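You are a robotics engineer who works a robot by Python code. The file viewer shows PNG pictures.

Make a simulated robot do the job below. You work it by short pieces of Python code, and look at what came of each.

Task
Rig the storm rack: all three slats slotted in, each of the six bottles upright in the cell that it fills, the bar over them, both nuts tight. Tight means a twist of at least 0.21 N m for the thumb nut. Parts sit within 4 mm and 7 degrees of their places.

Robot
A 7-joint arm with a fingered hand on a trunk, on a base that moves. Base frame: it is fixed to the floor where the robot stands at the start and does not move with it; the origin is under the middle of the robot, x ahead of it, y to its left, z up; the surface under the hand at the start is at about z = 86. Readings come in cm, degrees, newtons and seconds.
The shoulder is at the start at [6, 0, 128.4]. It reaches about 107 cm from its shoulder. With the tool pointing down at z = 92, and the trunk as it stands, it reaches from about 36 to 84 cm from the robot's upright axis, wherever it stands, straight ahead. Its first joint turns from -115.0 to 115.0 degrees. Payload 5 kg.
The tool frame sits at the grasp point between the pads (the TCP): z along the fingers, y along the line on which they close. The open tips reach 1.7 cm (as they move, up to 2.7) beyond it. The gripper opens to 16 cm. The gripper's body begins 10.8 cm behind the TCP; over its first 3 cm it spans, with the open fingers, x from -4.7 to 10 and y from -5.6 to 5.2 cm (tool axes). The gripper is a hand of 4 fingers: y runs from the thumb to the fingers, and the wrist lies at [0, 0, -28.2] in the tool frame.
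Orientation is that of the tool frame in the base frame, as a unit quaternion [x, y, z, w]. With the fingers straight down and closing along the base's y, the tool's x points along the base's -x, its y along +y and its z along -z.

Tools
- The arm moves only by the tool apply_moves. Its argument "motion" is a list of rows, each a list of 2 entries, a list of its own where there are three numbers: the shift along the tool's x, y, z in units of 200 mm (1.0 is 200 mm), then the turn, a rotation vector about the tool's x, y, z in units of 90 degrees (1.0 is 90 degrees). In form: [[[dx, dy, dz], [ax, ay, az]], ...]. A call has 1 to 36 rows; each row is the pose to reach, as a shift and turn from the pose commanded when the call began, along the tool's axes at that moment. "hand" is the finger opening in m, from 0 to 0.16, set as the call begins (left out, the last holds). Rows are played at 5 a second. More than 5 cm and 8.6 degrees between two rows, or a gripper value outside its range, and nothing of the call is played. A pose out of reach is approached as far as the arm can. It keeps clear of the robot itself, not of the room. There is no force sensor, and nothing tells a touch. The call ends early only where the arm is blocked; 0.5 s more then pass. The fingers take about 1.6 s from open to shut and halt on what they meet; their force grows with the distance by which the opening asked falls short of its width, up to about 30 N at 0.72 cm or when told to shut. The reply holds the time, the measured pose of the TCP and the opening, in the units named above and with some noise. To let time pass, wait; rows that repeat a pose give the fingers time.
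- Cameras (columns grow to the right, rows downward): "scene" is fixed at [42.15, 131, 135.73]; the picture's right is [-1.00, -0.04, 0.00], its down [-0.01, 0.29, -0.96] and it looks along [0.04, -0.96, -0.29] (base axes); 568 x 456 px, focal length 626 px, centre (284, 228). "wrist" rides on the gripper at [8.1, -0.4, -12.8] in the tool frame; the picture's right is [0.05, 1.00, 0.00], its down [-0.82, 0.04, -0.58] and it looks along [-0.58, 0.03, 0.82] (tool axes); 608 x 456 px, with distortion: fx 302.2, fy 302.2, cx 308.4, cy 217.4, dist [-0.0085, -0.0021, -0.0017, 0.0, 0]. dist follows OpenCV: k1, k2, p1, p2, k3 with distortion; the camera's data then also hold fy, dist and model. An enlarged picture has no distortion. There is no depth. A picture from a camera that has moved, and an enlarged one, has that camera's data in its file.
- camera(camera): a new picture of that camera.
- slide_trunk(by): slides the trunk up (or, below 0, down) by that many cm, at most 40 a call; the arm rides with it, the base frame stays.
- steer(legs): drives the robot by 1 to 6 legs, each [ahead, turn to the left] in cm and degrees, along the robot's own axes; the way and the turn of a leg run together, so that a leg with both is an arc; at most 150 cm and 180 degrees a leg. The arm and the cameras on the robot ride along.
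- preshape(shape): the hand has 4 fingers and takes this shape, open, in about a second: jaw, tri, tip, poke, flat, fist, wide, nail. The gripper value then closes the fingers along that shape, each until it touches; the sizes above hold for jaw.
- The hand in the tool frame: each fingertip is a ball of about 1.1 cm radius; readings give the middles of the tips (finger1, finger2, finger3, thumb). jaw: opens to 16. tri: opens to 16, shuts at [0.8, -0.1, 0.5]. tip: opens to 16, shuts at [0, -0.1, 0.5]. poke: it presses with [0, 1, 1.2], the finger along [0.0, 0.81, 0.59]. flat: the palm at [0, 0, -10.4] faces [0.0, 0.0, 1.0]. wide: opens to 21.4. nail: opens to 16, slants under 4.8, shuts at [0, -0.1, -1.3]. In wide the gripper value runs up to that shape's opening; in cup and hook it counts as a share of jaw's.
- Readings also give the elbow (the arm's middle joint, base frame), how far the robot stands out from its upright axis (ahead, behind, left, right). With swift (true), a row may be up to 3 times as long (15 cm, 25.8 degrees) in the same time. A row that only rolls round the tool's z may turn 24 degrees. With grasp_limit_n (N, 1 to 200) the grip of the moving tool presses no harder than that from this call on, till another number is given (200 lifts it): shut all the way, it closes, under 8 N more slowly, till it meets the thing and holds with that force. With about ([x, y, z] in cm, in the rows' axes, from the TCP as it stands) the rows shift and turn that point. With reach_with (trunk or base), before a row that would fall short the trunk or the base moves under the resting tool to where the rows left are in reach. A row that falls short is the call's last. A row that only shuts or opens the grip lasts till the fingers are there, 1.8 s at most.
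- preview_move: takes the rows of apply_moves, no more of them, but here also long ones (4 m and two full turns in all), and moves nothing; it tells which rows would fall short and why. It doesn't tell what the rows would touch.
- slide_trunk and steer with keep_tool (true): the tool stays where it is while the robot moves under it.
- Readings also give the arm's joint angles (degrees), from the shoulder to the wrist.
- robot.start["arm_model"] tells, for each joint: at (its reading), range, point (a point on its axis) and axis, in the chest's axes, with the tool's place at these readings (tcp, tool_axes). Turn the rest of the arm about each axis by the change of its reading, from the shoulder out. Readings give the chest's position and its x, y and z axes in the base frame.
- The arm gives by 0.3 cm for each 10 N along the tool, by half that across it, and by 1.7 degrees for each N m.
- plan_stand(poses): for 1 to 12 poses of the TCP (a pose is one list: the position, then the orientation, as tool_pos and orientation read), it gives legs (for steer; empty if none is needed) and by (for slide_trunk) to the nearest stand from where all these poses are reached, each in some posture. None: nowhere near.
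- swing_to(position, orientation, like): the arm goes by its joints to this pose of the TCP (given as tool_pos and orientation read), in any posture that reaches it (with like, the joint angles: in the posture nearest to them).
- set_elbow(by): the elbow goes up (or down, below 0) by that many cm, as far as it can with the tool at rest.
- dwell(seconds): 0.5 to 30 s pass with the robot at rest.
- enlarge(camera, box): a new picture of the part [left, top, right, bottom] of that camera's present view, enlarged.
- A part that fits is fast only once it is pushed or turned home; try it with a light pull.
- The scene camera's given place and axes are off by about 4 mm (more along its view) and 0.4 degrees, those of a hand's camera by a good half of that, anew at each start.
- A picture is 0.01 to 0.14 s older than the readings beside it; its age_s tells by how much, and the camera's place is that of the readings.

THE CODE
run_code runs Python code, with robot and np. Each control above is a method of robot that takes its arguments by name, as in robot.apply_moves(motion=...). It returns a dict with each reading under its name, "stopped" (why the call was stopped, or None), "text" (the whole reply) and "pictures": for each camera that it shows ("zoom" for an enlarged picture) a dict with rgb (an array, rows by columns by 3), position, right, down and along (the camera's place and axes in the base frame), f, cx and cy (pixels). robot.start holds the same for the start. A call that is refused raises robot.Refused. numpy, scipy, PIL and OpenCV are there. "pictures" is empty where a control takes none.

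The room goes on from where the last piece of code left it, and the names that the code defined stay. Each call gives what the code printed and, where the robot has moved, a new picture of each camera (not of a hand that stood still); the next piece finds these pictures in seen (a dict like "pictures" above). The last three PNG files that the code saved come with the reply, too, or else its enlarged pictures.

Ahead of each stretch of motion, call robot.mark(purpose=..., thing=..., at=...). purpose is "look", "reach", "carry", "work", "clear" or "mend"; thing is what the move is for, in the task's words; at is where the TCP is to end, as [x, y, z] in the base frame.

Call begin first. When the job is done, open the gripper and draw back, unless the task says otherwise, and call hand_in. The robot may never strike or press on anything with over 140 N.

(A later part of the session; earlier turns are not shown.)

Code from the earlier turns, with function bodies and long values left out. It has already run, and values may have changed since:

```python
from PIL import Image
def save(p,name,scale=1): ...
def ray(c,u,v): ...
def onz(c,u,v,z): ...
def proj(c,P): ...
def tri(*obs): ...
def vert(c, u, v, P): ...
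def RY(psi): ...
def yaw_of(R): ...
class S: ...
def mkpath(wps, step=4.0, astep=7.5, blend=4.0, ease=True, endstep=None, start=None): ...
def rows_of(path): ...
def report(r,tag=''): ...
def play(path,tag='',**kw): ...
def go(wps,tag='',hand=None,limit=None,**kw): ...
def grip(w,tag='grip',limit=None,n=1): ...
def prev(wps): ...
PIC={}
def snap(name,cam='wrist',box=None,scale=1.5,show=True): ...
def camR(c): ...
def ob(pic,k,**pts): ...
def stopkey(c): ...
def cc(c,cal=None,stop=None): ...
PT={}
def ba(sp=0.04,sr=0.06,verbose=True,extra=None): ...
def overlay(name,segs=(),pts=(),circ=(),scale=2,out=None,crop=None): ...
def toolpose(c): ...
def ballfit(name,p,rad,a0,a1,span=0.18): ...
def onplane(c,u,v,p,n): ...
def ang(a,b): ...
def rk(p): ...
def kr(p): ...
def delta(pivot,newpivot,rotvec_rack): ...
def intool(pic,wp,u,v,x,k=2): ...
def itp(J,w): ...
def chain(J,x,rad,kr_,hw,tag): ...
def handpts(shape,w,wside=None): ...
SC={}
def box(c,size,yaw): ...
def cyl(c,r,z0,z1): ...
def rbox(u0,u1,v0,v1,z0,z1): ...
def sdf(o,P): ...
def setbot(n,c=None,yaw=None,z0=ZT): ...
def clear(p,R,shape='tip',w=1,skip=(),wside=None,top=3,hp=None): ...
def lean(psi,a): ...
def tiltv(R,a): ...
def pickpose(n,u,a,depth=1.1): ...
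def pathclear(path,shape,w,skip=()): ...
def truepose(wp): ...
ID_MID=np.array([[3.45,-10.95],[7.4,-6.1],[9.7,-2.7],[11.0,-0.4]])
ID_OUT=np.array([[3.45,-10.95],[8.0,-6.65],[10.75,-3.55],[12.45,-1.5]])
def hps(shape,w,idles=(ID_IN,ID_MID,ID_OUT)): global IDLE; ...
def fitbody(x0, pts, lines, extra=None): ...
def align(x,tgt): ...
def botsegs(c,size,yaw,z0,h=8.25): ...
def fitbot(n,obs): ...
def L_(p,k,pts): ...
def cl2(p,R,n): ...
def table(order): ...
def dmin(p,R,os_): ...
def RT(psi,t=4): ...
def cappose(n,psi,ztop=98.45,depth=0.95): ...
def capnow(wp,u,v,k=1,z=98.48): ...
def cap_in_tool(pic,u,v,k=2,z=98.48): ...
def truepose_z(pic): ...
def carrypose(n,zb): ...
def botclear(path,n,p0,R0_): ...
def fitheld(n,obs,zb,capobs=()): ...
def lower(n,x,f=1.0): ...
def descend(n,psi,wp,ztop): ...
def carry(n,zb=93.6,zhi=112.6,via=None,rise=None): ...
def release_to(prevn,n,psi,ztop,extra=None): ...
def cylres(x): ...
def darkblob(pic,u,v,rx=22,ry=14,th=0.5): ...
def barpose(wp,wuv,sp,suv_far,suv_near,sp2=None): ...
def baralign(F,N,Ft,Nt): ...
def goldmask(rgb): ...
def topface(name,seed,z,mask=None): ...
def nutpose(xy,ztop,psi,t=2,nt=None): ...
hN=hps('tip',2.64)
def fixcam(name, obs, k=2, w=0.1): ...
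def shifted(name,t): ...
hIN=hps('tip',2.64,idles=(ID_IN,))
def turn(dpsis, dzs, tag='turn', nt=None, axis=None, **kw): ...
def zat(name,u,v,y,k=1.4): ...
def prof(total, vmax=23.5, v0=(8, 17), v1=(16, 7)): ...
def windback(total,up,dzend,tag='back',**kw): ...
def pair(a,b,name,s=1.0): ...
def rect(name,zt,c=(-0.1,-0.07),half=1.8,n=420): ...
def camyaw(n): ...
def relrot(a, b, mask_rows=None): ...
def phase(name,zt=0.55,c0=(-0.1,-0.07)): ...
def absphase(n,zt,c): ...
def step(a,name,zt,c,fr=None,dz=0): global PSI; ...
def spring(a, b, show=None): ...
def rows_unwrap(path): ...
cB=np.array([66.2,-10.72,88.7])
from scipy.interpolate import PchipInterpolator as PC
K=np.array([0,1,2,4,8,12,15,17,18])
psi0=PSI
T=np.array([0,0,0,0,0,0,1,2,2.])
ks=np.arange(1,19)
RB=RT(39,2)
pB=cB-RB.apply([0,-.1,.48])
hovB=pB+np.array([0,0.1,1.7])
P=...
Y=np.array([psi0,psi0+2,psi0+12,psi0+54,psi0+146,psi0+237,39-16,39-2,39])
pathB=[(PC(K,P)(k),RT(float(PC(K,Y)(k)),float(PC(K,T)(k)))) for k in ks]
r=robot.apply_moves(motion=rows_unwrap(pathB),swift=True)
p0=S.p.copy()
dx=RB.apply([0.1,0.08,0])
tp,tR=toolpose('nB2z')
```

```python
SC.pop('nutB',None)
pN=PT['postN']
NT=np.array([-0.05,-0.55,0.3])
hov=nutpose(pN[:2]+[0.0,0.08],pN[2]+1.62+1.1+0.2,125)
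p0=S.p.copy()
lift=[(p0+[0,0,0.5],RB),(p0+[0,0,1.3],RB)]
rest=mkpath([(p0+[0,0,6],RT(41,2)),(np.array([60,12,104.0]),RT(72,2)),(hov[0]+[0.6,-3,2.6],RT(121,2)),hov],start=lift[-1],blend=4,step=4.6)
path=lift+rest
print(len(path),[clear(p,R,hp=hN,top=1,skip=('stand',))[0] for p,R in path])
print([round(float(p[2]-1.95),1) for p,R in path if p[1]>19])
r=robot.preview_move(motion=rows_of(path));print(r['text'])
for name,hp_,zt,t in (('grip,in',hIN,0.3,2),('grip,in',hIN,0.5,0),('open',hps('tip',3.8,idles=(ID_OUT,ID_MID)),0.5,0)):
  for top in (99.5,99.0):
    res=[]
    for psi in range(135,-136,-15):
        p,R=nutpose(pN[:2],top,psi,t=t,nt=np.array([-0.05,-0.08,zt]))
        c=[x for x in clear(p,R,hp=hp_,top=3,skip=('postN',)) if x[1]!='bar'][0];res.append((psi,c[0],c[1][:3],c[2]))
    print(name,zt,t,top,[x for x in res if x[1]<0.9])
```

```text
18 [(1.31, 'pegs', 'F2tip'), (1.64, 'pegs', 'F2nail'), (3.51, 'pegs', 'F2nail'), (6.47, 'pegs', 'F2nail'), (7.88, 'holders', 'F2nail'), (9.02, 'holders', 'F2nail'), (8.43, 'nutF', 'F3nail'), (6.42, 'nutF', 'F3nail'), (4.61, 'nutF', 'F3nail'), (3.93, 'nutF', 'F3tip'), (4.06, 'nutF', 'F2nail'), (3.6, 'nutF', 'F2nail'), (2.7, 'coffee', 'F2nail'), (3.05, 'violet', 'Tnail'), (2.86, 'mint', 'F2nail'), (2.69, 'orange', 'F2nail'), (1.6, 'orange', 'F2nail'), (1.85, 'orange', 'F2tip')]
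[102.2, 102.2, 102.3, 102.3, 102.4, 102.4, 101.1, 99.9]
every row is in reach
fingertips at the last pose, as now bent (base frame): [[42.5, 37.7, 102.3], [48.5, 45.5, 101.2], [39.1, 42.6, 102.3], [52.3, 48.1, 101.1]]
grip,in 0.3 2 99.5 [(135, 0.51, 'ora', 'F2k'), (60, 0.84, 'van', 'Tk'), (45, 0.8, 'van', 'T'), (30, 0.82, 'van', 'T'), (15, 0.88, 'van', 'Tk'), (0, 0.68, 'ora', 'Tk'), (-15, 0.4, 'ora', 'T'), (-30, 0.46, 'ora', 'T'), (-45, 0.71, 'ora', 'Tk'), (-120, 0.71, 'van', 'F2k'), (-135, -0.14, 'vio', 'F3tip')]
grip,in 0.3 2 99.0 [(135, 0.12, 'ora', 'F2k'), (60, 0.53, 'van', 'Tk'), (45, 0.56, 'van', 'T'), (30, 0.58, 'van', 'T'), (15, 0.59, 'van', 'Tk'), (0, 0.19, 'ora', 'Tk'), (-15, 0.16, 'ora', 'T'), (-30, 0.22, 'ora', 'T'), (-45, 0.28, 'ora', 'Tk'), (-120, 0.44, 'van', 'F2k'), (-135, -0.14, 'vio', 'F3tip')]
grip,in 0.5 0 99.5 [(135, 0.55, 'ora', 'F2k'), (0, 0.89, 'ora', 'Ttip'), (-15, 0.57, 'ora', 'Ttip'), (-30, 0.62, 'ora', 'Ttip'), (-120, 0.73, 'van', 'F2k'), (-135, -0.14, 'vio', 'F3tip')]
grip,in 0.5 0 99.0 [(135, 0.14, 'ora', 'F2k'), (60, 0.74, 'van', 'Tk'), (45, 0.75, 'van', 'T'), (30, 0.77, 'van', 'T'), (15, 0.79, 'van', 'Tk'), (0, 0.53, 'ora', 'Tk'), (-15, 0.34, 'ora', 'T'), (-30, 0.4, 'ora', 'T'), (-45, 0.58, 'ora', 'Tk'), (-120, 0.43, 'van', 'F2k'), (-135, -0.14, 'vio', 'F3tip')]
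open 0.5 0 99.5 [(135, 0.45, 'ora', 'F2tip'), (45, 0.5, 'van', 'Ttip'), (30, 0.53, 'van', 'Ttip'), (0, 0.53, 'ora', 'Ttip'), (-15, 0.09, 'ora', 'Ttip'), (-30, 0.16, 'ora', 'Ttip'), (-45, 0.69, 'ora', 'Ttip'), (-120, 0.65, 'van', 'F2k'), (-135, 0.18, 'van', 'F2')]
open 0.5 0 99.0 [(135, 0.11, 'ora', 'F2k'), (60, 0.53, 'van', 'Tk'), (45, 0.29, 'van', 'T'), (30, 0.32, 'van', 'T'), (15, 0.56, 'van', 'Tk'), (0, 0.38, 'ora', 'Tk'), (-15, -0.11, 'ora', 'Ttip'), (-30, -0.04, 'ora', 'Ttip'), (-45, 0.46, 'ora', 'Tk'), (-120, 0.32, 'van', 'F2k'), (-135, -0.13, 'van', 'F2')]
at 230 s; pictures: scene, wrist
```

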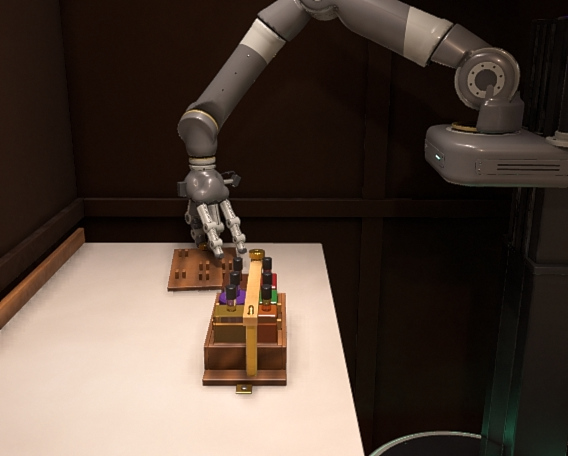

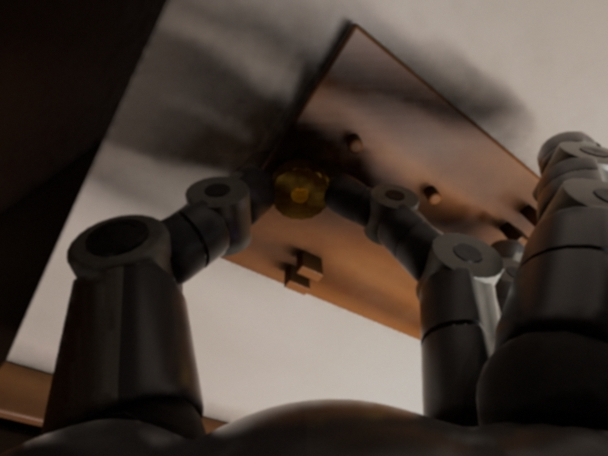

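```python
hov=nutpose(pN[:2]+[0.0,0.08],pN[2]+1.62+1.1+0.2,122)
rest=mkpath([(p0+[0,0,6],RT(41,2)),(np.array([60,12,104.0]),RT(72,2)),(hov[0]+[0.5,-2.5,2.6],RT(119,2)),hov],start=lift[-1],blend=4,step=4.6)
robot.mark(purpose='carry',thing='second thumb nut',at=[float(x) for x in hov[0]-[0,0,1.9]])
play(lift+rest,'carryB');PSI=122.0
print(proj(cc(PIC['pF5s']) if False else cc('s_all'),pN))
SBOX=[225,272,277,324]
snap('pN0z','wrist',box=[250,120,370,240],scale=1.2)
snap('pN0s','scene',box=SBOX,scale=1.4)
snap('pN0w','wrist',show=False)
print(toolpose('pN0z')[0],S.p)
```

```text
carryB t 234.1 stop None pos [49.51, 46.53, 101.83] err [-0.29  0.05  0.  ] rot err [0.02 0.2  0.26] yaw 122.3 w 2.55 
   J [-27.5, 52.3, 30.0, 80.4, -45.4, 66.3, -166.7] tips [[2.98, 9.42, 0.44], [-0.02, 1.67, 0.5], [-3.04, 9.54, 0.41], [0.02, -2.83, 0.46]]
[[250.99 305.75]]
[ 49.74  46.49 101.75] [ 49.8   46.48 101.83]
at 234 s; pictures: scene, wrist, pN0z.png, pN0s.png
```

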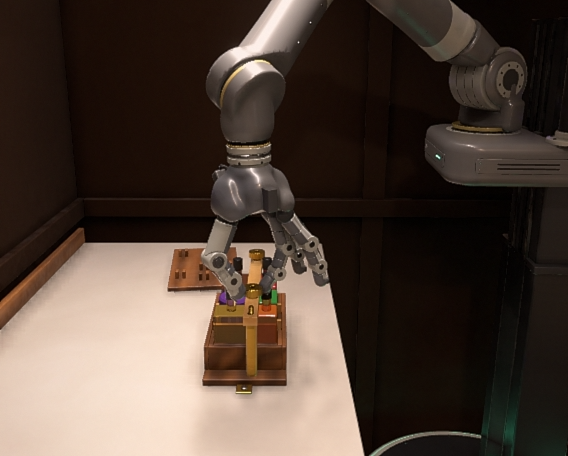

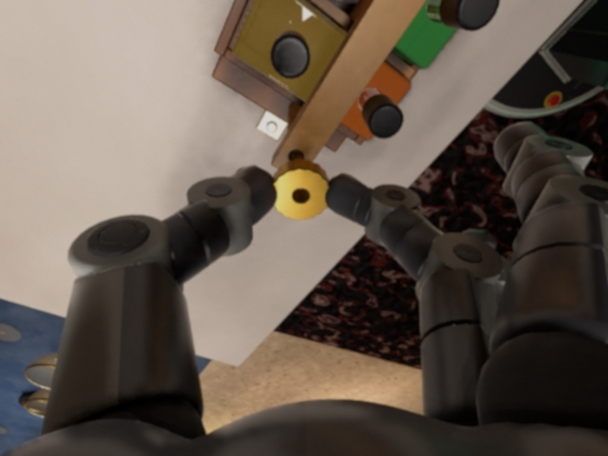

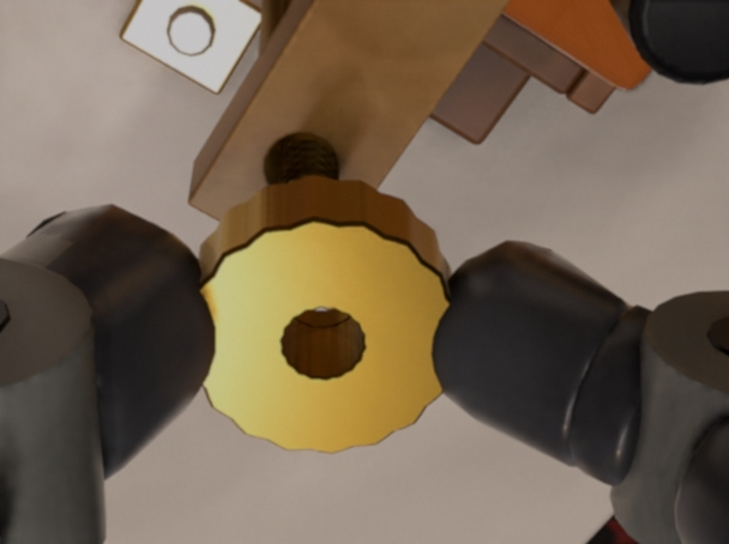

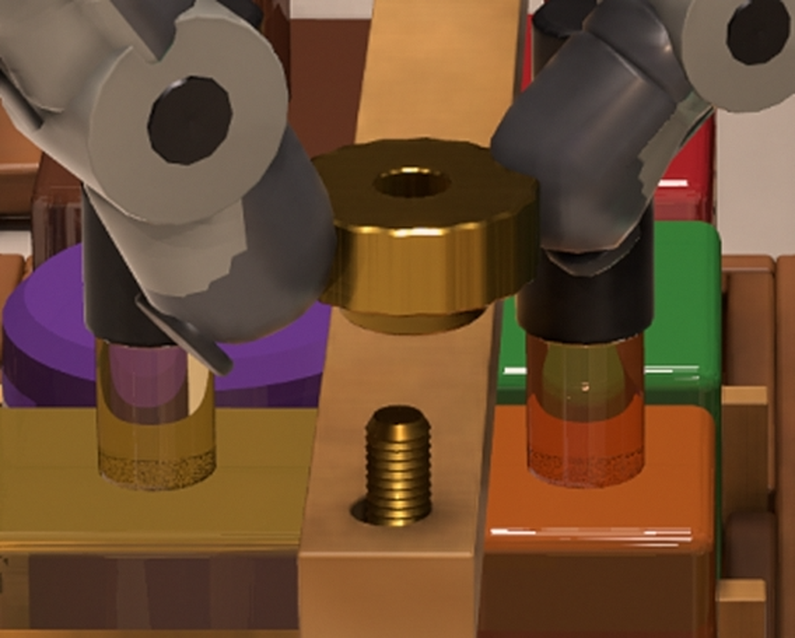

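```python
Cw=cc('pN0z');Cs=cc('pN0s')
nut,e=tri((Cw,323/1.2,343.5/1.2),(Cs,412/1.4,183/1.4));print('nut top',nut,e)
hole,e=tri((Cw,302/1.2,161/1.2),(Cs,390/1.4,511/1.4));print('bar hole',hole,e)
print('thread at bar',tri((Cw,309/1.2,162/1.2),(Cs,398.5/1.4,511/1.4)))
print('post top',onplane(Cs,399/1.4,415/1.4,pN,[0,1,0]),pN)
print('bar top',onplane(Cs,390/1.4,511/1.4,pN,[0,1,0]))
tp,tR=toolpose('pN0z');print(tR.inv().apply(nut-tp))
print(proj(Cw,[[pN[0],pN[1],97.4]])*1.2)
Image.fromarray(np.clip(PIC['pN0z']['rgb'][80:180,200:310].astype(float)*2.2,0,255).astype(np.uint8)).resize((880,800),Image.LANCZOS).save('crop.png')
```

```text
nut top [ 50.09  46.77 101.56] [0.07, 0.07]
bar hole [50.41 46.69 97.3 ] [0.07, 0.07]
thread at bar (array([50.32, 46.66, 97.28]), [0.08, 0.08])
post top [50.21 46.73 98.58] [50.23 46.73 98.59]
bar top [50.34 46.73 97.33]
[-0.05 -0.45  0.17]
[[316.44 175.78]]
at 234 s; pictures: crop.png
```

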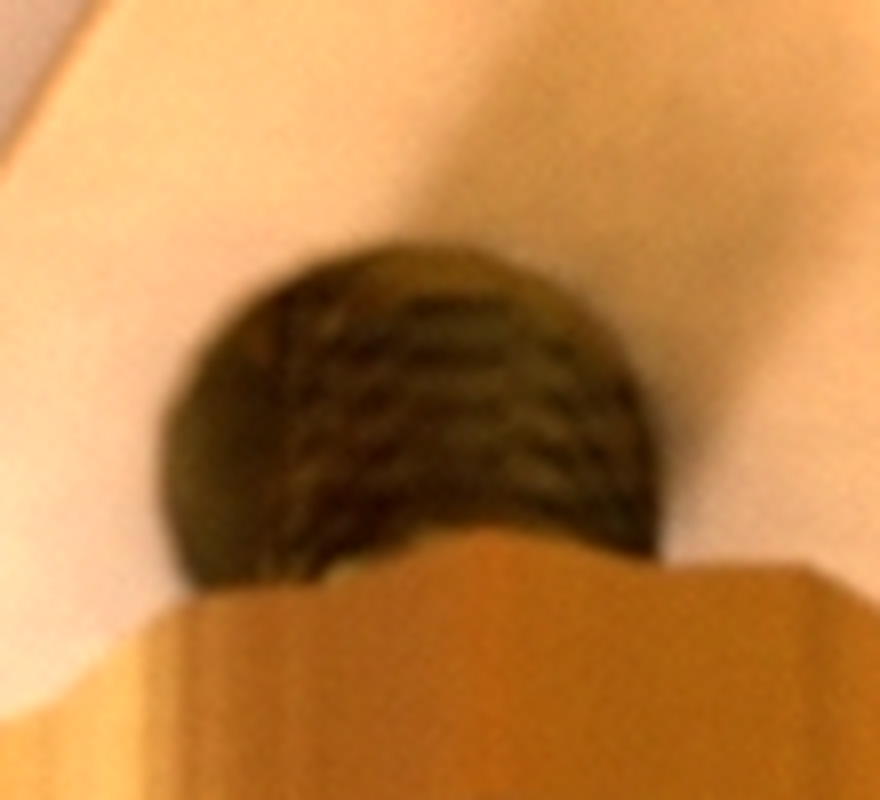

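```python
th,e=tri((Cw,310/1.2,171/1.2),(Cs,398.5/1.4,513/1.4));print(th,e,'offset post-nut',th-nut)
dxy=np.array([0.17,-0.03,0])
p0=S.p.copy();R_=S.R
# nut bottom is at 99.94, the post's tip at 98.58: stop with the tip 2.5 mm inside
play([(p0+dxy+[0,0,-0.6],R_),(p0+dxy+[0,0,-1.2],R_),(p0+dxy+[0,0,-1.6],R_)],'setB')
snap('pN1z','wrist',box=[250,120,370,240],scale=1.2)
snap('pN1s','scene',box=SBOX,scale=1.4)
print(toolpose('pN1z')[0],S.p)
```

```text
[50.27 46.75 97.31] [0.04, 0.04] offset post-nut [ 0.19 -0.02 -4.26]
setB t 235.0 stop None pos [49.89, 46.44, 100.2] err [-0.08 -0.01 -0.03] rot err [0.27 0.18 0.1 ] yaw 122.1 w 2.55 
   J [-27.6, 54.0, 29.6, 80.1, -45.6, 64.8, -166.0] tips [[2.98, 9.42, 0.44], [-0.02, 1.67, 0.5], [-3.04, 9.54, 0.41], [0.02, -2.83, 0.46]]
[ 50.02  46.34 100.11] [ 49.97  46.45 100.23]
at 235 s; pictures: scene, wrist, pN1z.png, pN1s.png
```

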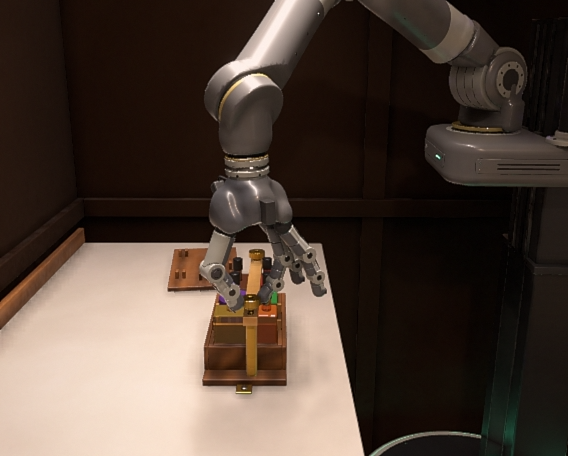

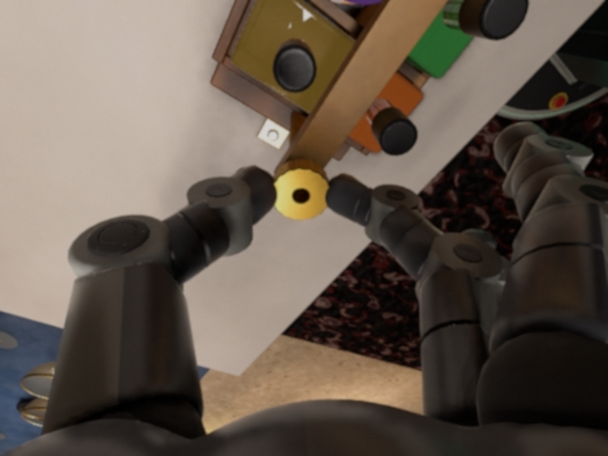

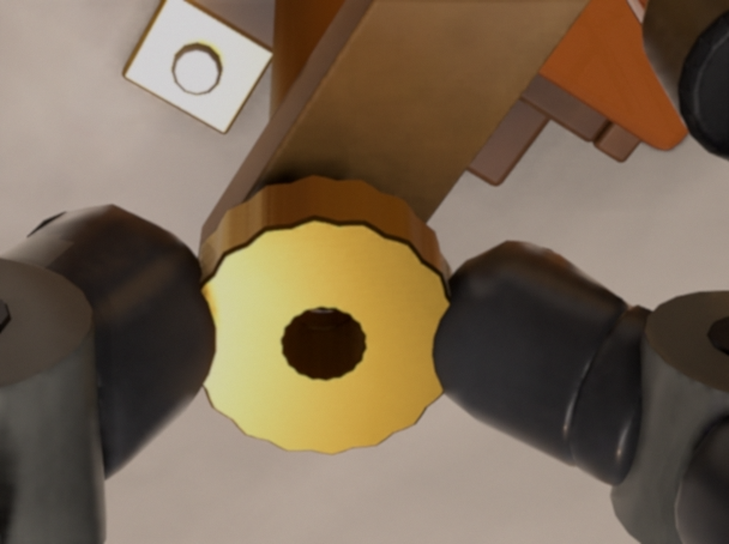

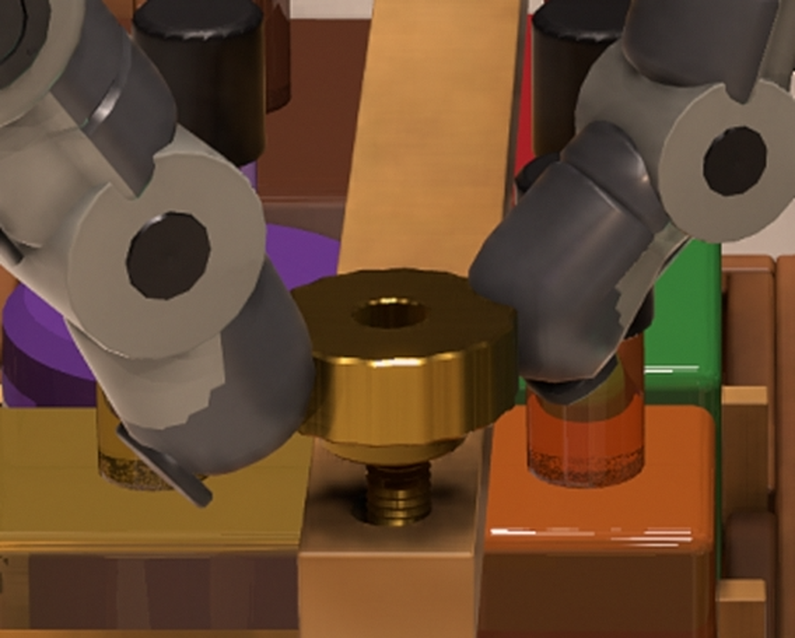

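```python
print(onplane(cc('pN1s'),391/1.4,314/1.4,pN,[0,1,0]))
p0=S.p.copy();R_=S.R
play([(p0+[-0.08,0.03,-0.3],R_),(p0+[-0.09,0.04,-0.56],R_)],'pressB')
snap('pN2z','wrist',box=[250,120,370,240],scale=1.2)
snap('pN2s','scene',box=SBOX,scale=1.4)
print(toolpose('pN2z')[0],S.p)
```

```text
[50.29 46.73 99.89]
pressB t 235.7 stop None pos [49.82, 46.41, 99.49] err [-0.06 -0.08 -0.18] rot err [0.27 0.18 0.1 ] yaw 122.1 w 2.55 
   J [-27.7, 54.4, 29.5, 80.2, -45.7, 64.2, -165.6] tips [[2.98, 9.42, 0.44], [-0.02, 1.67, 0.5], [-3.04, 9.54, 0.41], [0.02, -2.83, 0.46]]
[49.87 46.63 99.57] [49.88 46.49 99.67]
at 236 s; pictures: scene, wrist, pN2z.png, pN2s.png
```

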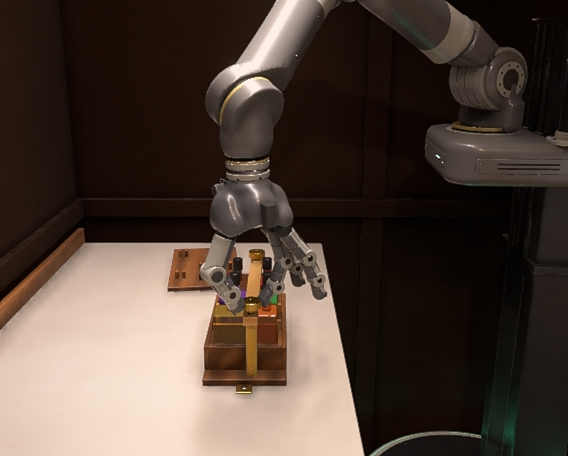

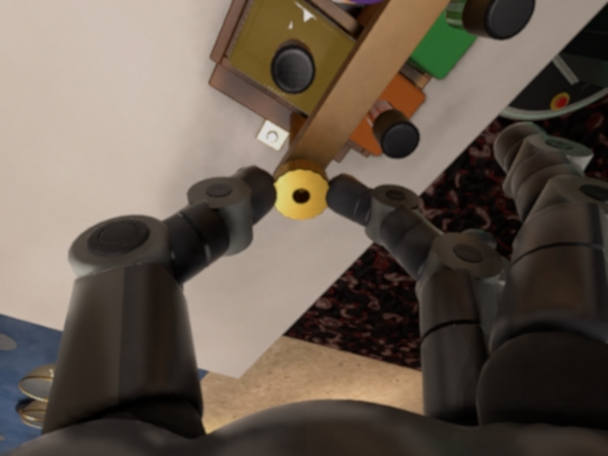

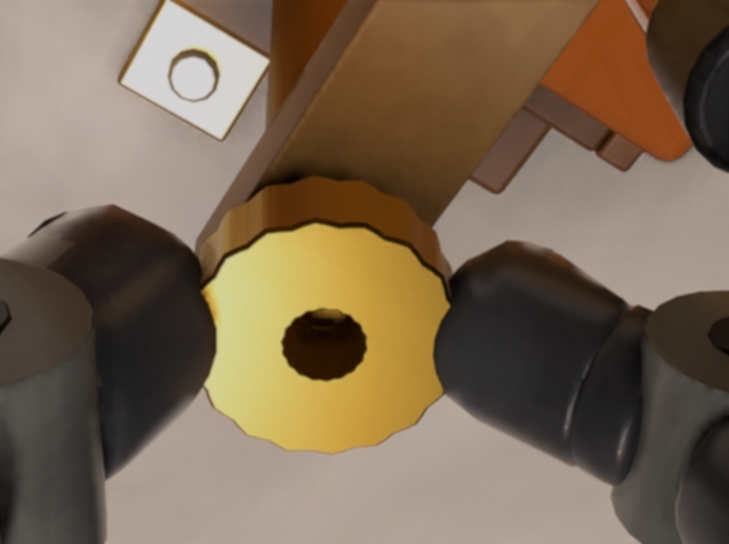

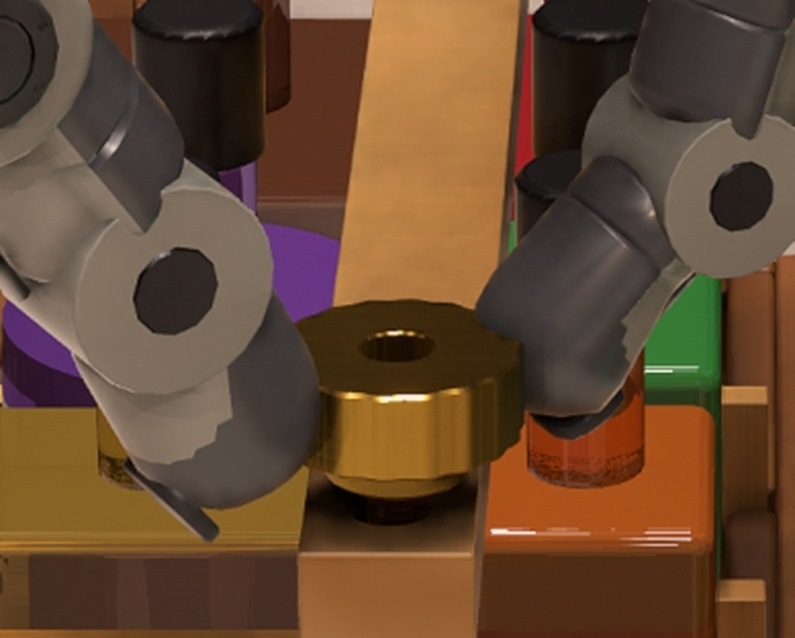

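```python
def zN(name,u,v): return onplane(cc(name),u/1.4,v/1.4,pN,[0,1,0])
print(zN('pN2s',397.5,346.5))
NT=np.array([-0.06,-0.46,0.15])
robot.mark(purpose='work',thing='second thumb nut',at=[float(pN[0]),float(pN[1]),99.4])
A=prof(-238,v0=(8,17),v1=(16,7))
turn(A,A/360*0.125-0.03,'strokeB1');PSI-=238
snap('pN3z','wrist',box=[250,120,370,240],scale=1.2)
snap('pN3s','scene',box=SBOX,scale=1.4)
print(toolpose('pN3z')[0],S.p,PSI)
```

```text
[50.22 46.73 99.47]
strokeB1 t 238.7 stop None pos [50.65, 46.53, 99.48] err [-0.02 -0.11 -0.08] rot err [ 0.23  0.03 -0.4 ] yaw -116.4 w 2.55 
   J [-62.6, 52.4, -24.1, 81.7, 7.0, 58.4, 43.3] tips [[2.98, 9.42, 0.44], [-0.03, 1.71, 0.64], [-3.04, 9.54, 0.41], [-0.02, -2.85, 0.26]]
[50.64 46.56 99.63] [50.67 46.64 99.56] -116.0
at 239 s; pictures: scene, wrist, pN3z.png, pN3s.png
```

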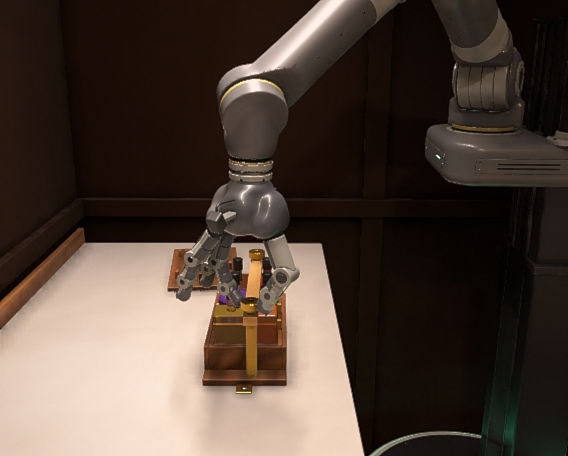

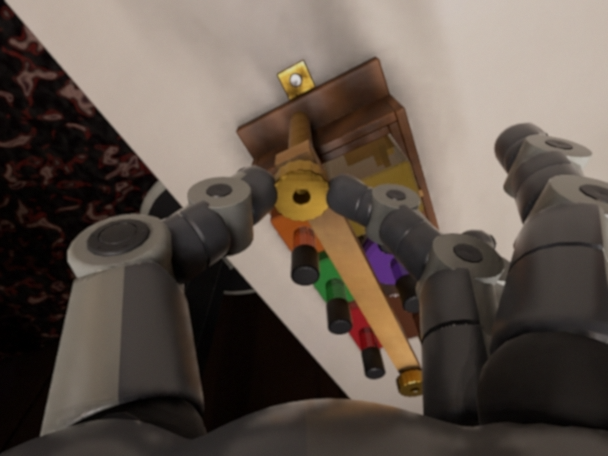

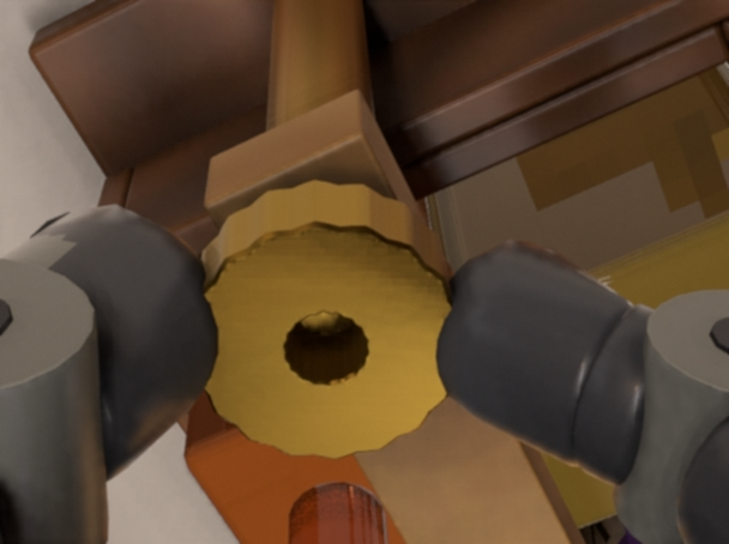

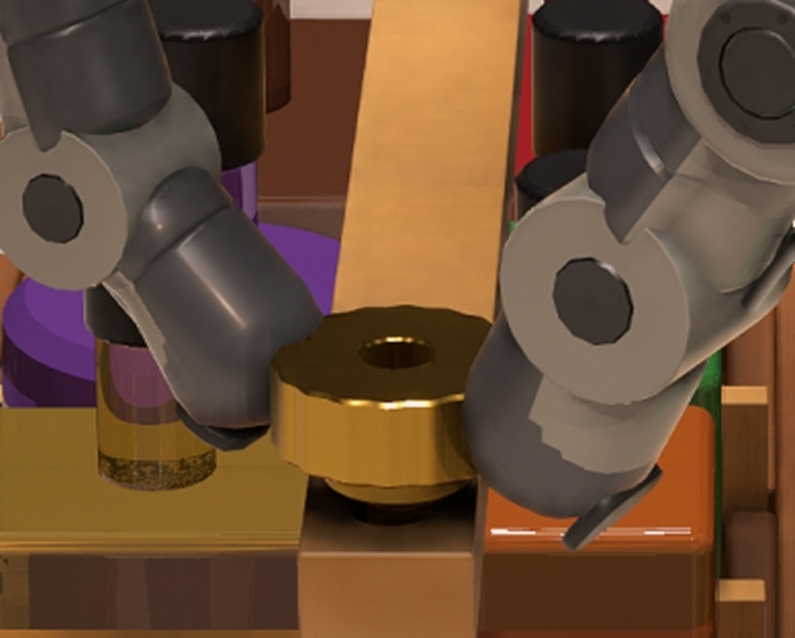

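```python
print(zN('pN3s',397,353))
AX=S.p+S.R.apply(NT);print('axis',AX)
grip(3.9,'open')
def backto(psi1,ztcp,nt_new,t1=0,t0=0,up=1.3,tag='back'):
    global PSI,NT
    A=prof(psi1-PSI,v0=(2,7,16),v1=(16,7,2));n=len(A)
    z0=S.p[2];zs=np.full(n,max(z0,ztcp)+up);zs[0]=z0+(zs[0]-z0)*0.45;zs[1]=z0+(zs[1]-z0)*0.9;zs[-3]=ztcp+(zs[-3]-ztcp)*0.85;zs[-2]=ztcp+(zs[-2]-ztcp)*0.35;zs[-1]=ztcp
    f=np.clip((np.arange(n)+0.0)/2,0,1)
    path=[]
    for a,z,ff in zip(A,zs,f):
        nt=NT+(nt_new-NT)*ff;R=RT(PSI+a,t0+(t1-t0)*ff);p=AX-R.apply(nt);p[2]=z;path.append((p,R))
    try: r=robot.apply_moves(motion=rows_unwrap(path))
    except robot.Refused as e:
        print('refused',e);r=robot.apply_moves(motion=rows_unwrap(path),swift=True)
    S.p,S.R=path[-1][0].copy(),path[-1][1];PSI=psi1;NT=np.array(nt_new,float);report(r,tag)
    if r['stopped']: print(r['text'])
backto(122.0,99.385+0.45+0.08,np.array([-0.05,-0.08,0.45]),t1=0,t0=2)
snap('pN4z','wrist',box=[250,120,370,240],scale=1.2)
snap('pN4s','scene',box=SBOX,scale=1.4)
print(toolpose('pN4z')[0],S.p,PSI)
```

```text
[50.23 46.73 99.39]
axis [50.24 46.78 99.39]
open t 240.2 stop None pos [50.68, 46.73, 99.38] err [ 0.01  0.09 -0.18] rot err [ 0.12 -0.02  0.17] yaw -115.8 w 4.06 
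   J [-62.5, 52.5, -23.9, 81.6, 6.9, 58.2, 43.0] tips [[3.01, 12.34, -1.29], [0.02, 3.0, 0.54], [-3.08, 12.35, -1.34], [0.0, -3.29, 0.39]]
refused row 3 steps farther than a row can; nothing moved
back t 243.4 stop None pos [50.22, 46.53, 99.67] err [ 0.03 -0.17 -0.25] rot err [-0.26  0.01  0.2 ] yaw 122.2 w 4.05 
   J [-28.1, 53.6, 28.9, 81.3, -46.1, 61.9, -163.8] tips [[2.93, 12.54, -1.5], [0.02, 3.0, 0.54], [-2.98, 12.43, -1.51], [0.0, -3.29, 0.39]]
[50.29 46.64 99.7 ] [50.19 46.7  99.92] 122.0
at 243 s; pictures: scene, wrist, pN4z.png, pN4s.png
```

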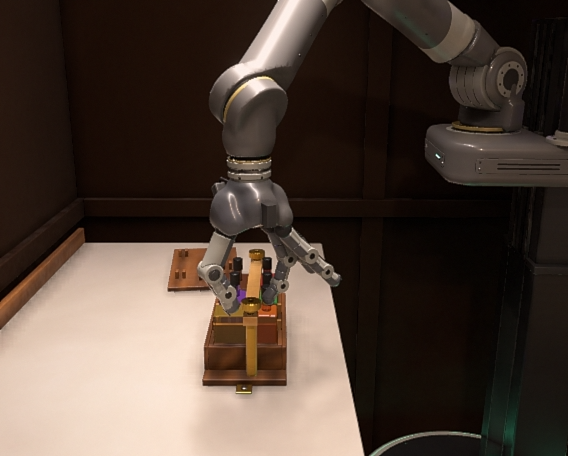

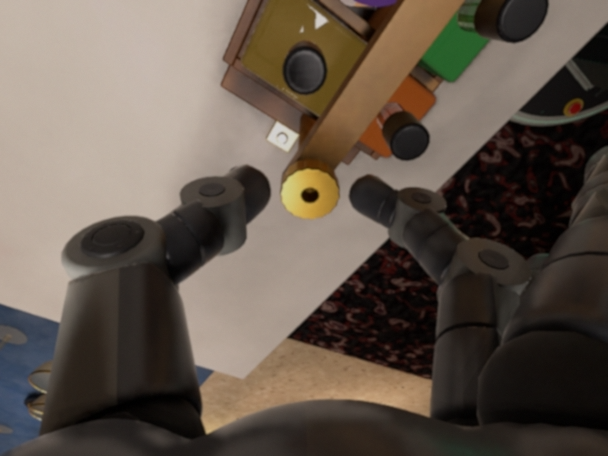

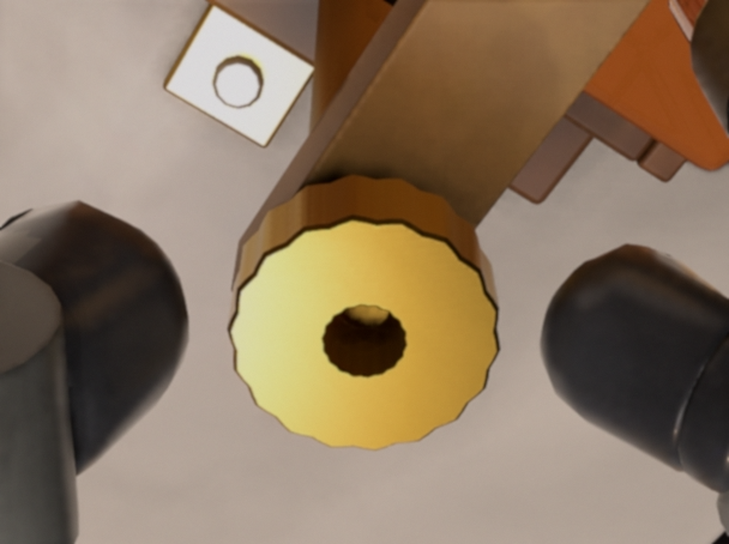

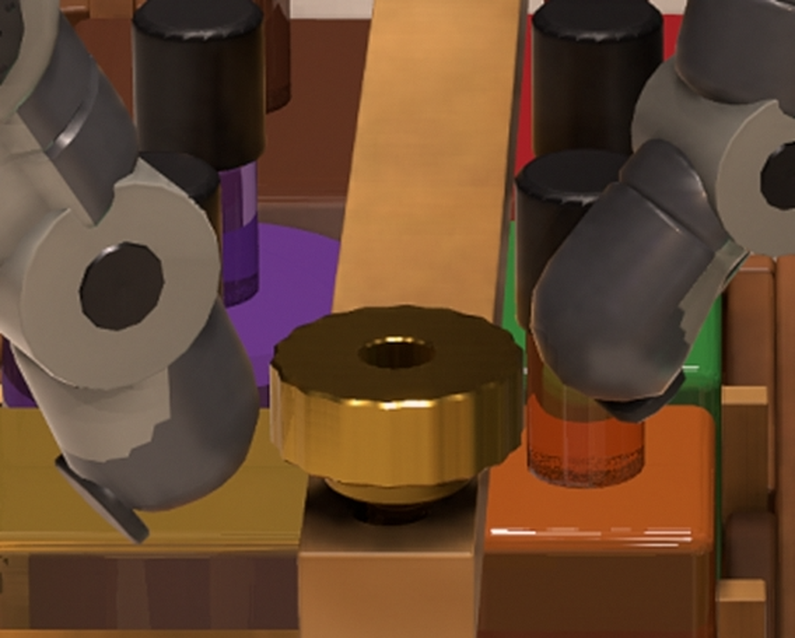

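```python
TOP=99.39
def cycle(name,zgrip,limit=18,total=238):
    global PSI,TOP
    grip(0,'squeeze',limit=limit)
    if not 2.3<S.last['width']<2.85: print('width off');return
    snap(name+'az','wrist',box=[250,120,370,240],show=False)
    A=prof(-total,v0=(8,17),v1=(16,7))
    r=turn(A,A/360*0.125,name,axis=np.array([AX[0],AX[1],S.p[2]]));PSI-=total;TOP-=total/360*0.125
    snap(name+'bz','wrist',box=[250,120,370,240],show=False)
    snap(name+'bs','scene',box=SBOX,scale=1.2)
    if r['stopped']: return
    grip(3.9,'open')
    backto(122.0,TOP+zgrip+0.22,NT)
    snap(name+'cz','wrist',box=[250,120,370,240],show=False)
    snap(name+'cs','scene',box=SBOX,scale=1.4)
    Image.fromarray(np.concatenate([rect(name+k+'z',0.4) for k in 'abc'],1)).save('rect.png')
    for k in 'abc': absphase(name+k,0.4,(-0.08,-0.08))
    print('expected top',round(TOP,3),toolpose(name+'cz')[0])
cycle('B2',0.38)
```

```text
squeeze t 244.9 stop None pos [50.26, 46.55, 99.65] err [ 0.07 -0.15 -0.27] rot err [-0.31 -0.09  0.  ] yaw 122.0 w 2.49 
   J [-28.1, 53.6, 28.9, 81.2, -46.0, 61.9, -163.7] tips [[2.97, 11.27, -0.51], [-0.08, 2.24, 0.54], [-2.95, 11.26, -0.39], [-0.05, -2.38, 0.4]]
B2 t 248.0 stop None pos [50.32, 46.75, 99.63] err [-0.01 -0.04 -0.2 ] rot err [ 0.23  0.28 -0.09] yaw -116.1 w 2.47 
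   J [-60.8, 52.1, -22.2, 81.2, 6.9, 59.7, 42.0] tips [[3.0, 9.52, 0.39], [-0.08, 2.24, 0.54], [-3.01, 10.06, 0.25], [-0.05, -2.38, 0.4]]
open t 249.5 stop None pos [50.36, 46.71, 99.6] err [ 0.03 -0.08 -0.23] rot err [0.23 0.28 0.01] yaw -116.0 w 3.85 
   J [-60.7, 52.2, -22.2, 81.2, 6.9, 59.7, 41.8] tips [[2.98, 12.44, -1.35], [-0.02, 2.98, 0.58], [-3.04, 12.21, -1.13], [-0.03, -3.21, 0.36]]
back t 252.7 stop None pos [50.11, 46.55, 99.66] err [-0.08 -0.15 -0.25] rot err [-0.   -0.    0.26] yaw 122.3 w 3.85 
   J [-28.5, 53.3, 28.2, 81.5, -45.2, 61.3, -164.1] tips [[2.95, 12.46, -1.52], [-0.02, 2.98, 0.58], [-3.02, 12.41, -1.49], [-0.03, -3.21, 0.36]]
B2a rel 18.17 amp 2.71 centre [-0.12 -0.02] abs 0.34 yaw 122.17 yaw err 0.17
B2b rel 17.95 amp 2.66 centre [-0.07 -0.05] abs 1.83 yaw -116.12 yaw err -0.12
B2c rel 19.62 amp 2.78 centre [-0.05 -0.06] abs 2.05 yaw 122.43 yaw err 0.43
expected top 99.307 [50.37 46.54 99.63]
at 253 s; pictures: scene, wrist, B2bs.png, B2cs.png, rect.png
```

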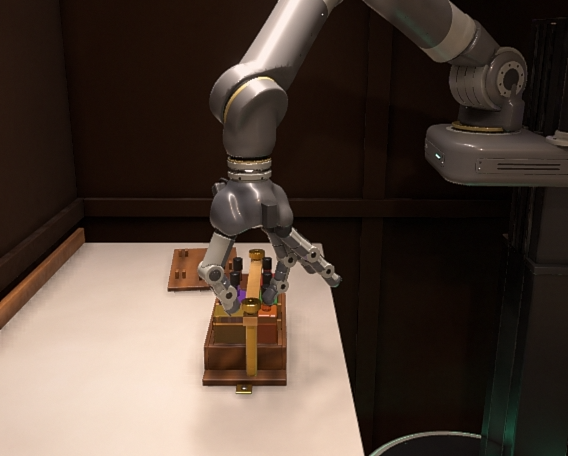

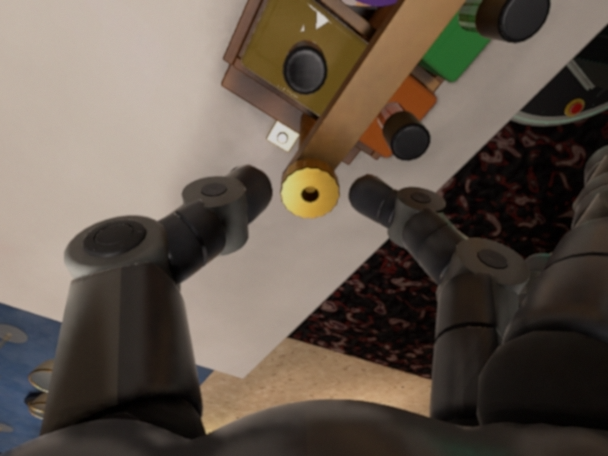

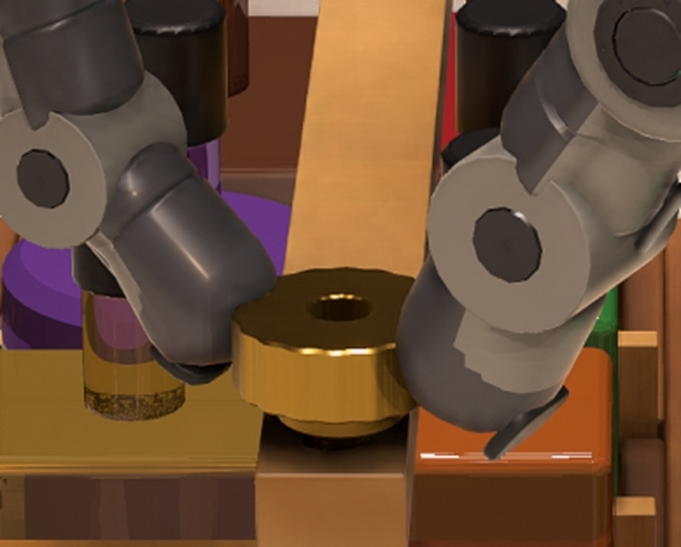

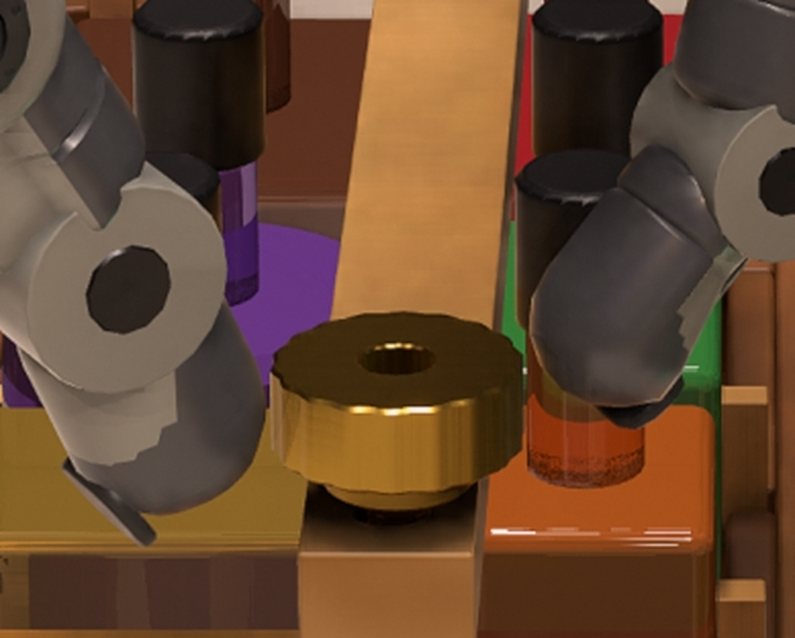

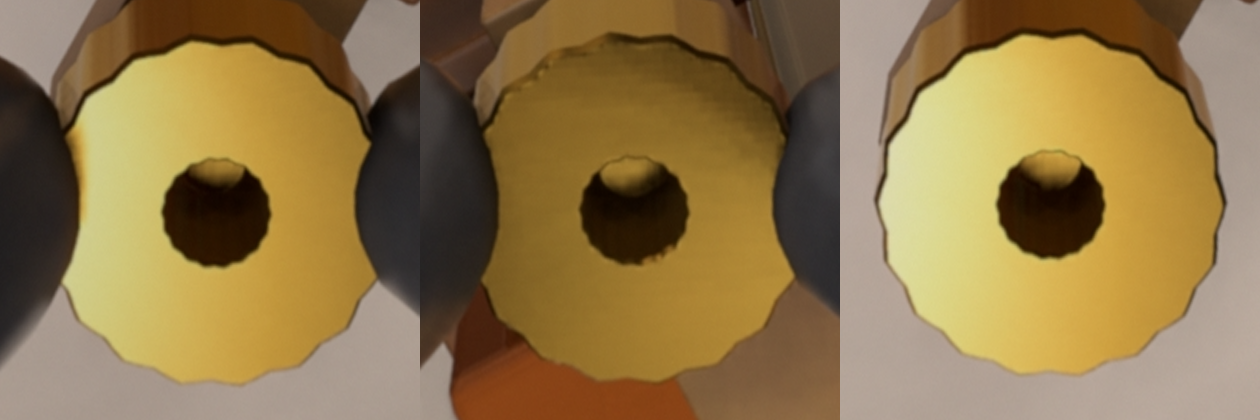

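```python
cycle('B3',0.44)
```

```text
squeeze t 254.2 stop None pos [50.14, 46.56, 99.63] err [-0.05 -0.14 -0.28] rot err [-0.  -0.   0.1] yaw 122.1 w 2.52 
   J [-28.5, 53.4, 28.1, 81.5, -45.1, 61.3, -163.9] tips [[2.96, 11.3, -0.61], [0.02, 2.24, 0.56], [-2.98, 11.25, -0.54], [0.03, -2.43, 0.38]]
B3 t 257.6 stop None pos [50.18, 46.78, 99.71] err [-0.15 -0.01 -0.11] rot err [-0.12  0.19  0.17] yaw -115.8 w 2.53 
   J [-61.7, 52.6, -23.7, 80.8, 7.7, 60.8, 40.8] tips [[2.99, 9.43, 0.51], [0.02, 2.24, 0.56], [-3.01, 9.43, 0.43], [0.03, -2.43, 0.38]]
open t 259.9 stop None pos [50.4, 46.69, 99.61] err [ 0.07 -0.1  -0.21] rot err [-0.12  0.19  0.17] yaw -115.8 w 3.95 
   J [-61.7, 52.6, -23.7, 80.7, 7.6, 60.8, 40.7] tips [[3.05, 12.21, -1.2], [0.07, 2.98, 0.56], [-2.92, 12.25, -1.18], [-0.04, -3.2, 0.37]]
back t 263.2 stop None pos [50.07, 46.62, 99.77] err [-0.12 -0.08 -0.11] rot err [ 0.1  -0.06  0.1 ] yaw 122.1 w 3.95 
   J [-28.2, 53.1, 28.5, 82.0, -45.4, 60.9, -163.4] tips [[3.05, 12.21, -1.2], [0.07, 2.98, 0.56], [-2.97, 12.21, -1.38], [-0.04, -3.2, 0.37]]
B3a rel 19.53 amp 2.82 centre [-0.08 -0.03] abs 1.77 yaw 122.24 yaw err 0.24
B3b rel 18.95 amp 2.59 centre [-0.01 -0.04] abs 3.22 yaw -115.73 yaw err 0.27
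B3c rel 1.29 amp 2.75 centre [-0.02 -0.16] abs 3.3 yaw 122.01 yaw err 0.01
expected top 99.225 [50.23 46.5  99.78]
at 263 s; pictures: scene, wrist, B3bs.png, B3cs.png, rect.png
```

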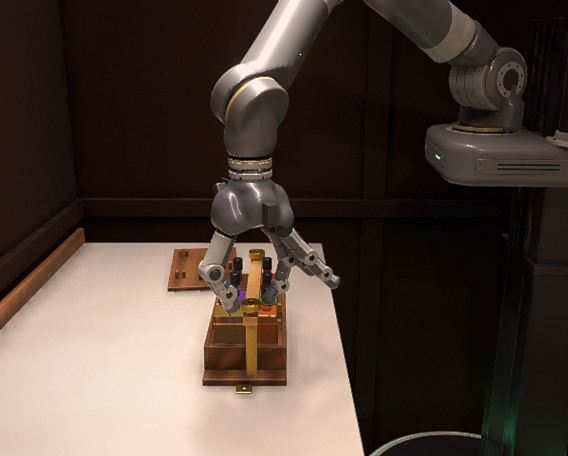

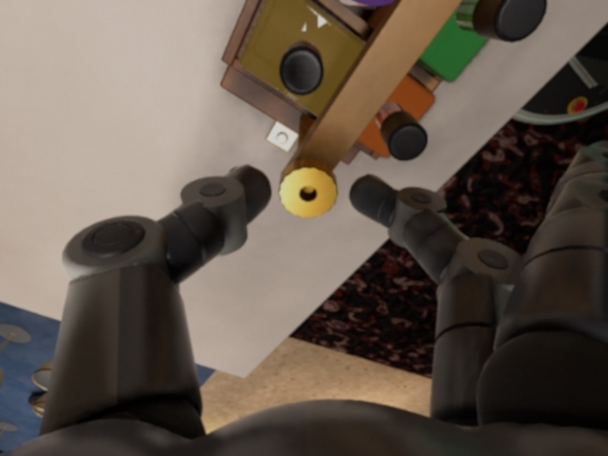

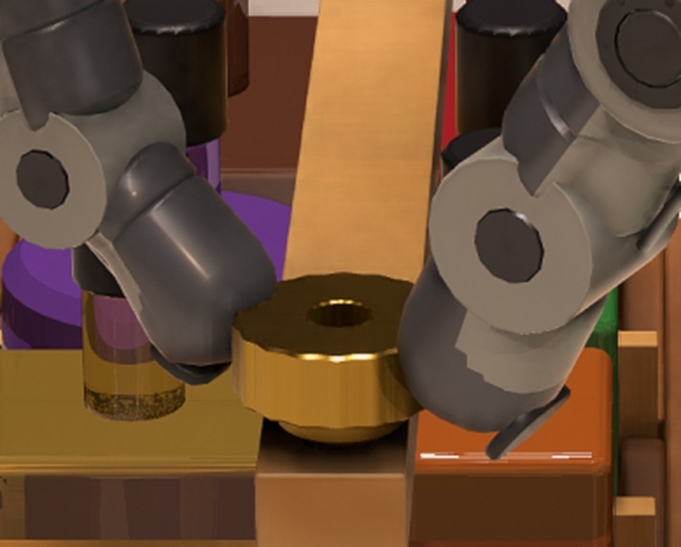

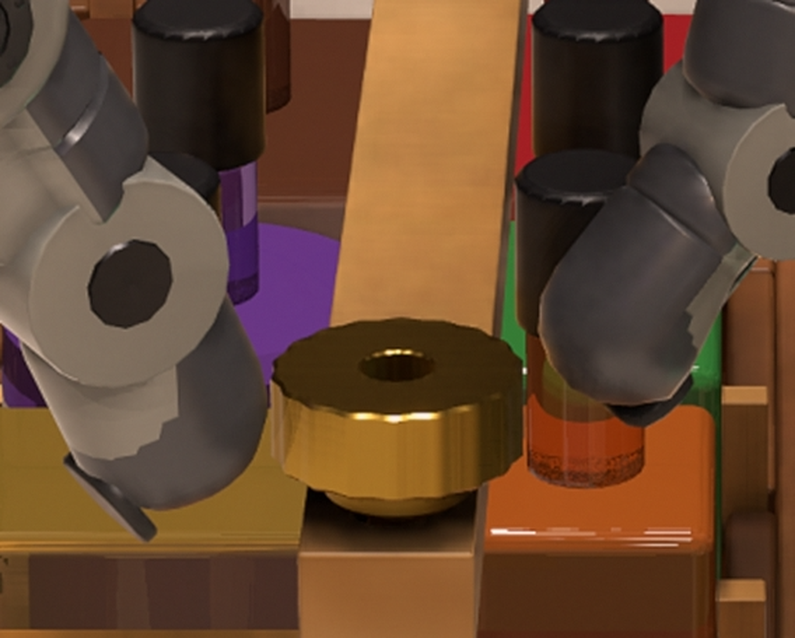

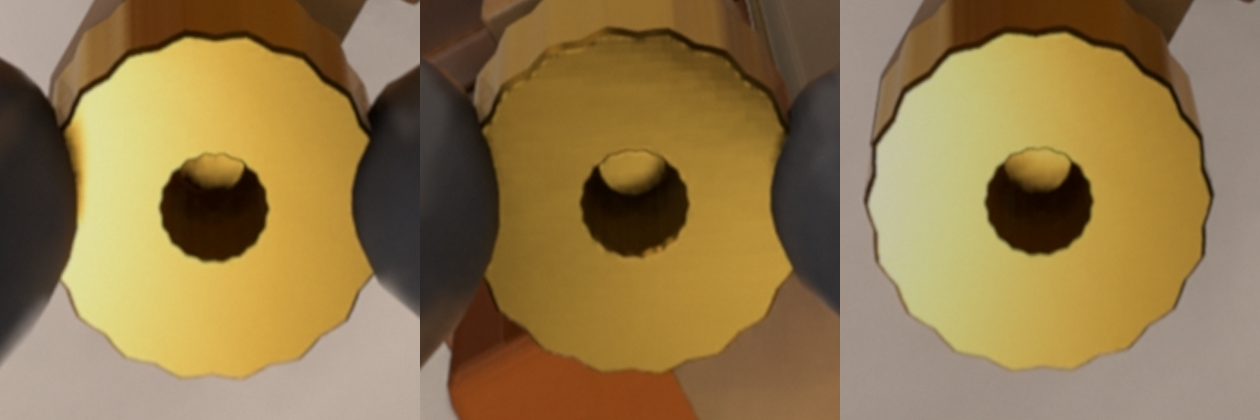

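```python
cycle('B4',0.44)
```

```text
squeeze t 264.7 stop None pos [50.12, 46.64, 99.72] err [-0.07 -0.06 -0.16] rot err [ 0.1  -0.06  0.1 ] yaw 122.1 w 2.56 
   J [-28.2, 53.2, 28.5, 81.9, -45.4, 60.9, -163.5] tips [[2.99, 10.82, -0.15], [0.05, 2.07, 0.62], [-3.06, 11.0, -0.31], [-0.04, -2.47, 0.46]]
B4 t 267.7 stop None pos [50.29, 46.82, 99.57] err [-0.04  0.03 -0.23] rot err [ 0.04  0.16 -0.15] yaw -116.1 w 2.54 
   J [-61.1, 52.3, -22.7, 81.0, 7.2, 60.1, 41.6] tips [[2.96, 9.58, 0.45], [0.05, 2.07, 0.62], [-2.98, 9.41, 0.38], [-0.04, -2.47, 0.46]]
open t 269.2 stop None pos [50.27, 46.86, 99.55] err [-0.06  0.07 -0.25] rot err [0.04 0.16 0.17] yaw -115.8 w 3.93 
   J [-61.1, 52.3, -22.7, 81.0, 7.1, 60.0, 41.5] tips [[3.0, 12.14, -1.11], [0.03, 3.02, 0.58], [-3.02, 12.43, -1.44], [-0.04, -3.16, 0.38]]
back t 272.3 stop None pos [50.3, 46.59, 99.53] err [ 0.11 -0.11 -0.27] rot err [-0.   -0.    0.26] yaw 122.3 w 3.93 
   J [-28.5, 53.3, 28.0, 81.5, -44.9, 61.1, -164.1] tips [[2.94, 11.97, -0.95], [0.03, 3.02, 0.58], [-3.08, 12.5, -1.48], [-0.04, -3.16, 0.38]]
B4a rel 0.46 amp 2.71 centre [-0.06 -0.11] abs 2.56 yaw 122.1 yaw err 0.1
B4b rel 0.08 amp 2.64 centre [-0.02 -0.1 ] abs 4.14 yaw -115.94 yaw err 0.06
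B4c rel 1.66 amp 2.67 centre [-0.09 -0.07] abs 3.9 yaw 122.24 yaw err 0.24
expected top 99.142 [50.36 46.73 99.59]
at 272 s; pictures: scene, wrist, B4bs.png, B4cs.png, rect.png
```

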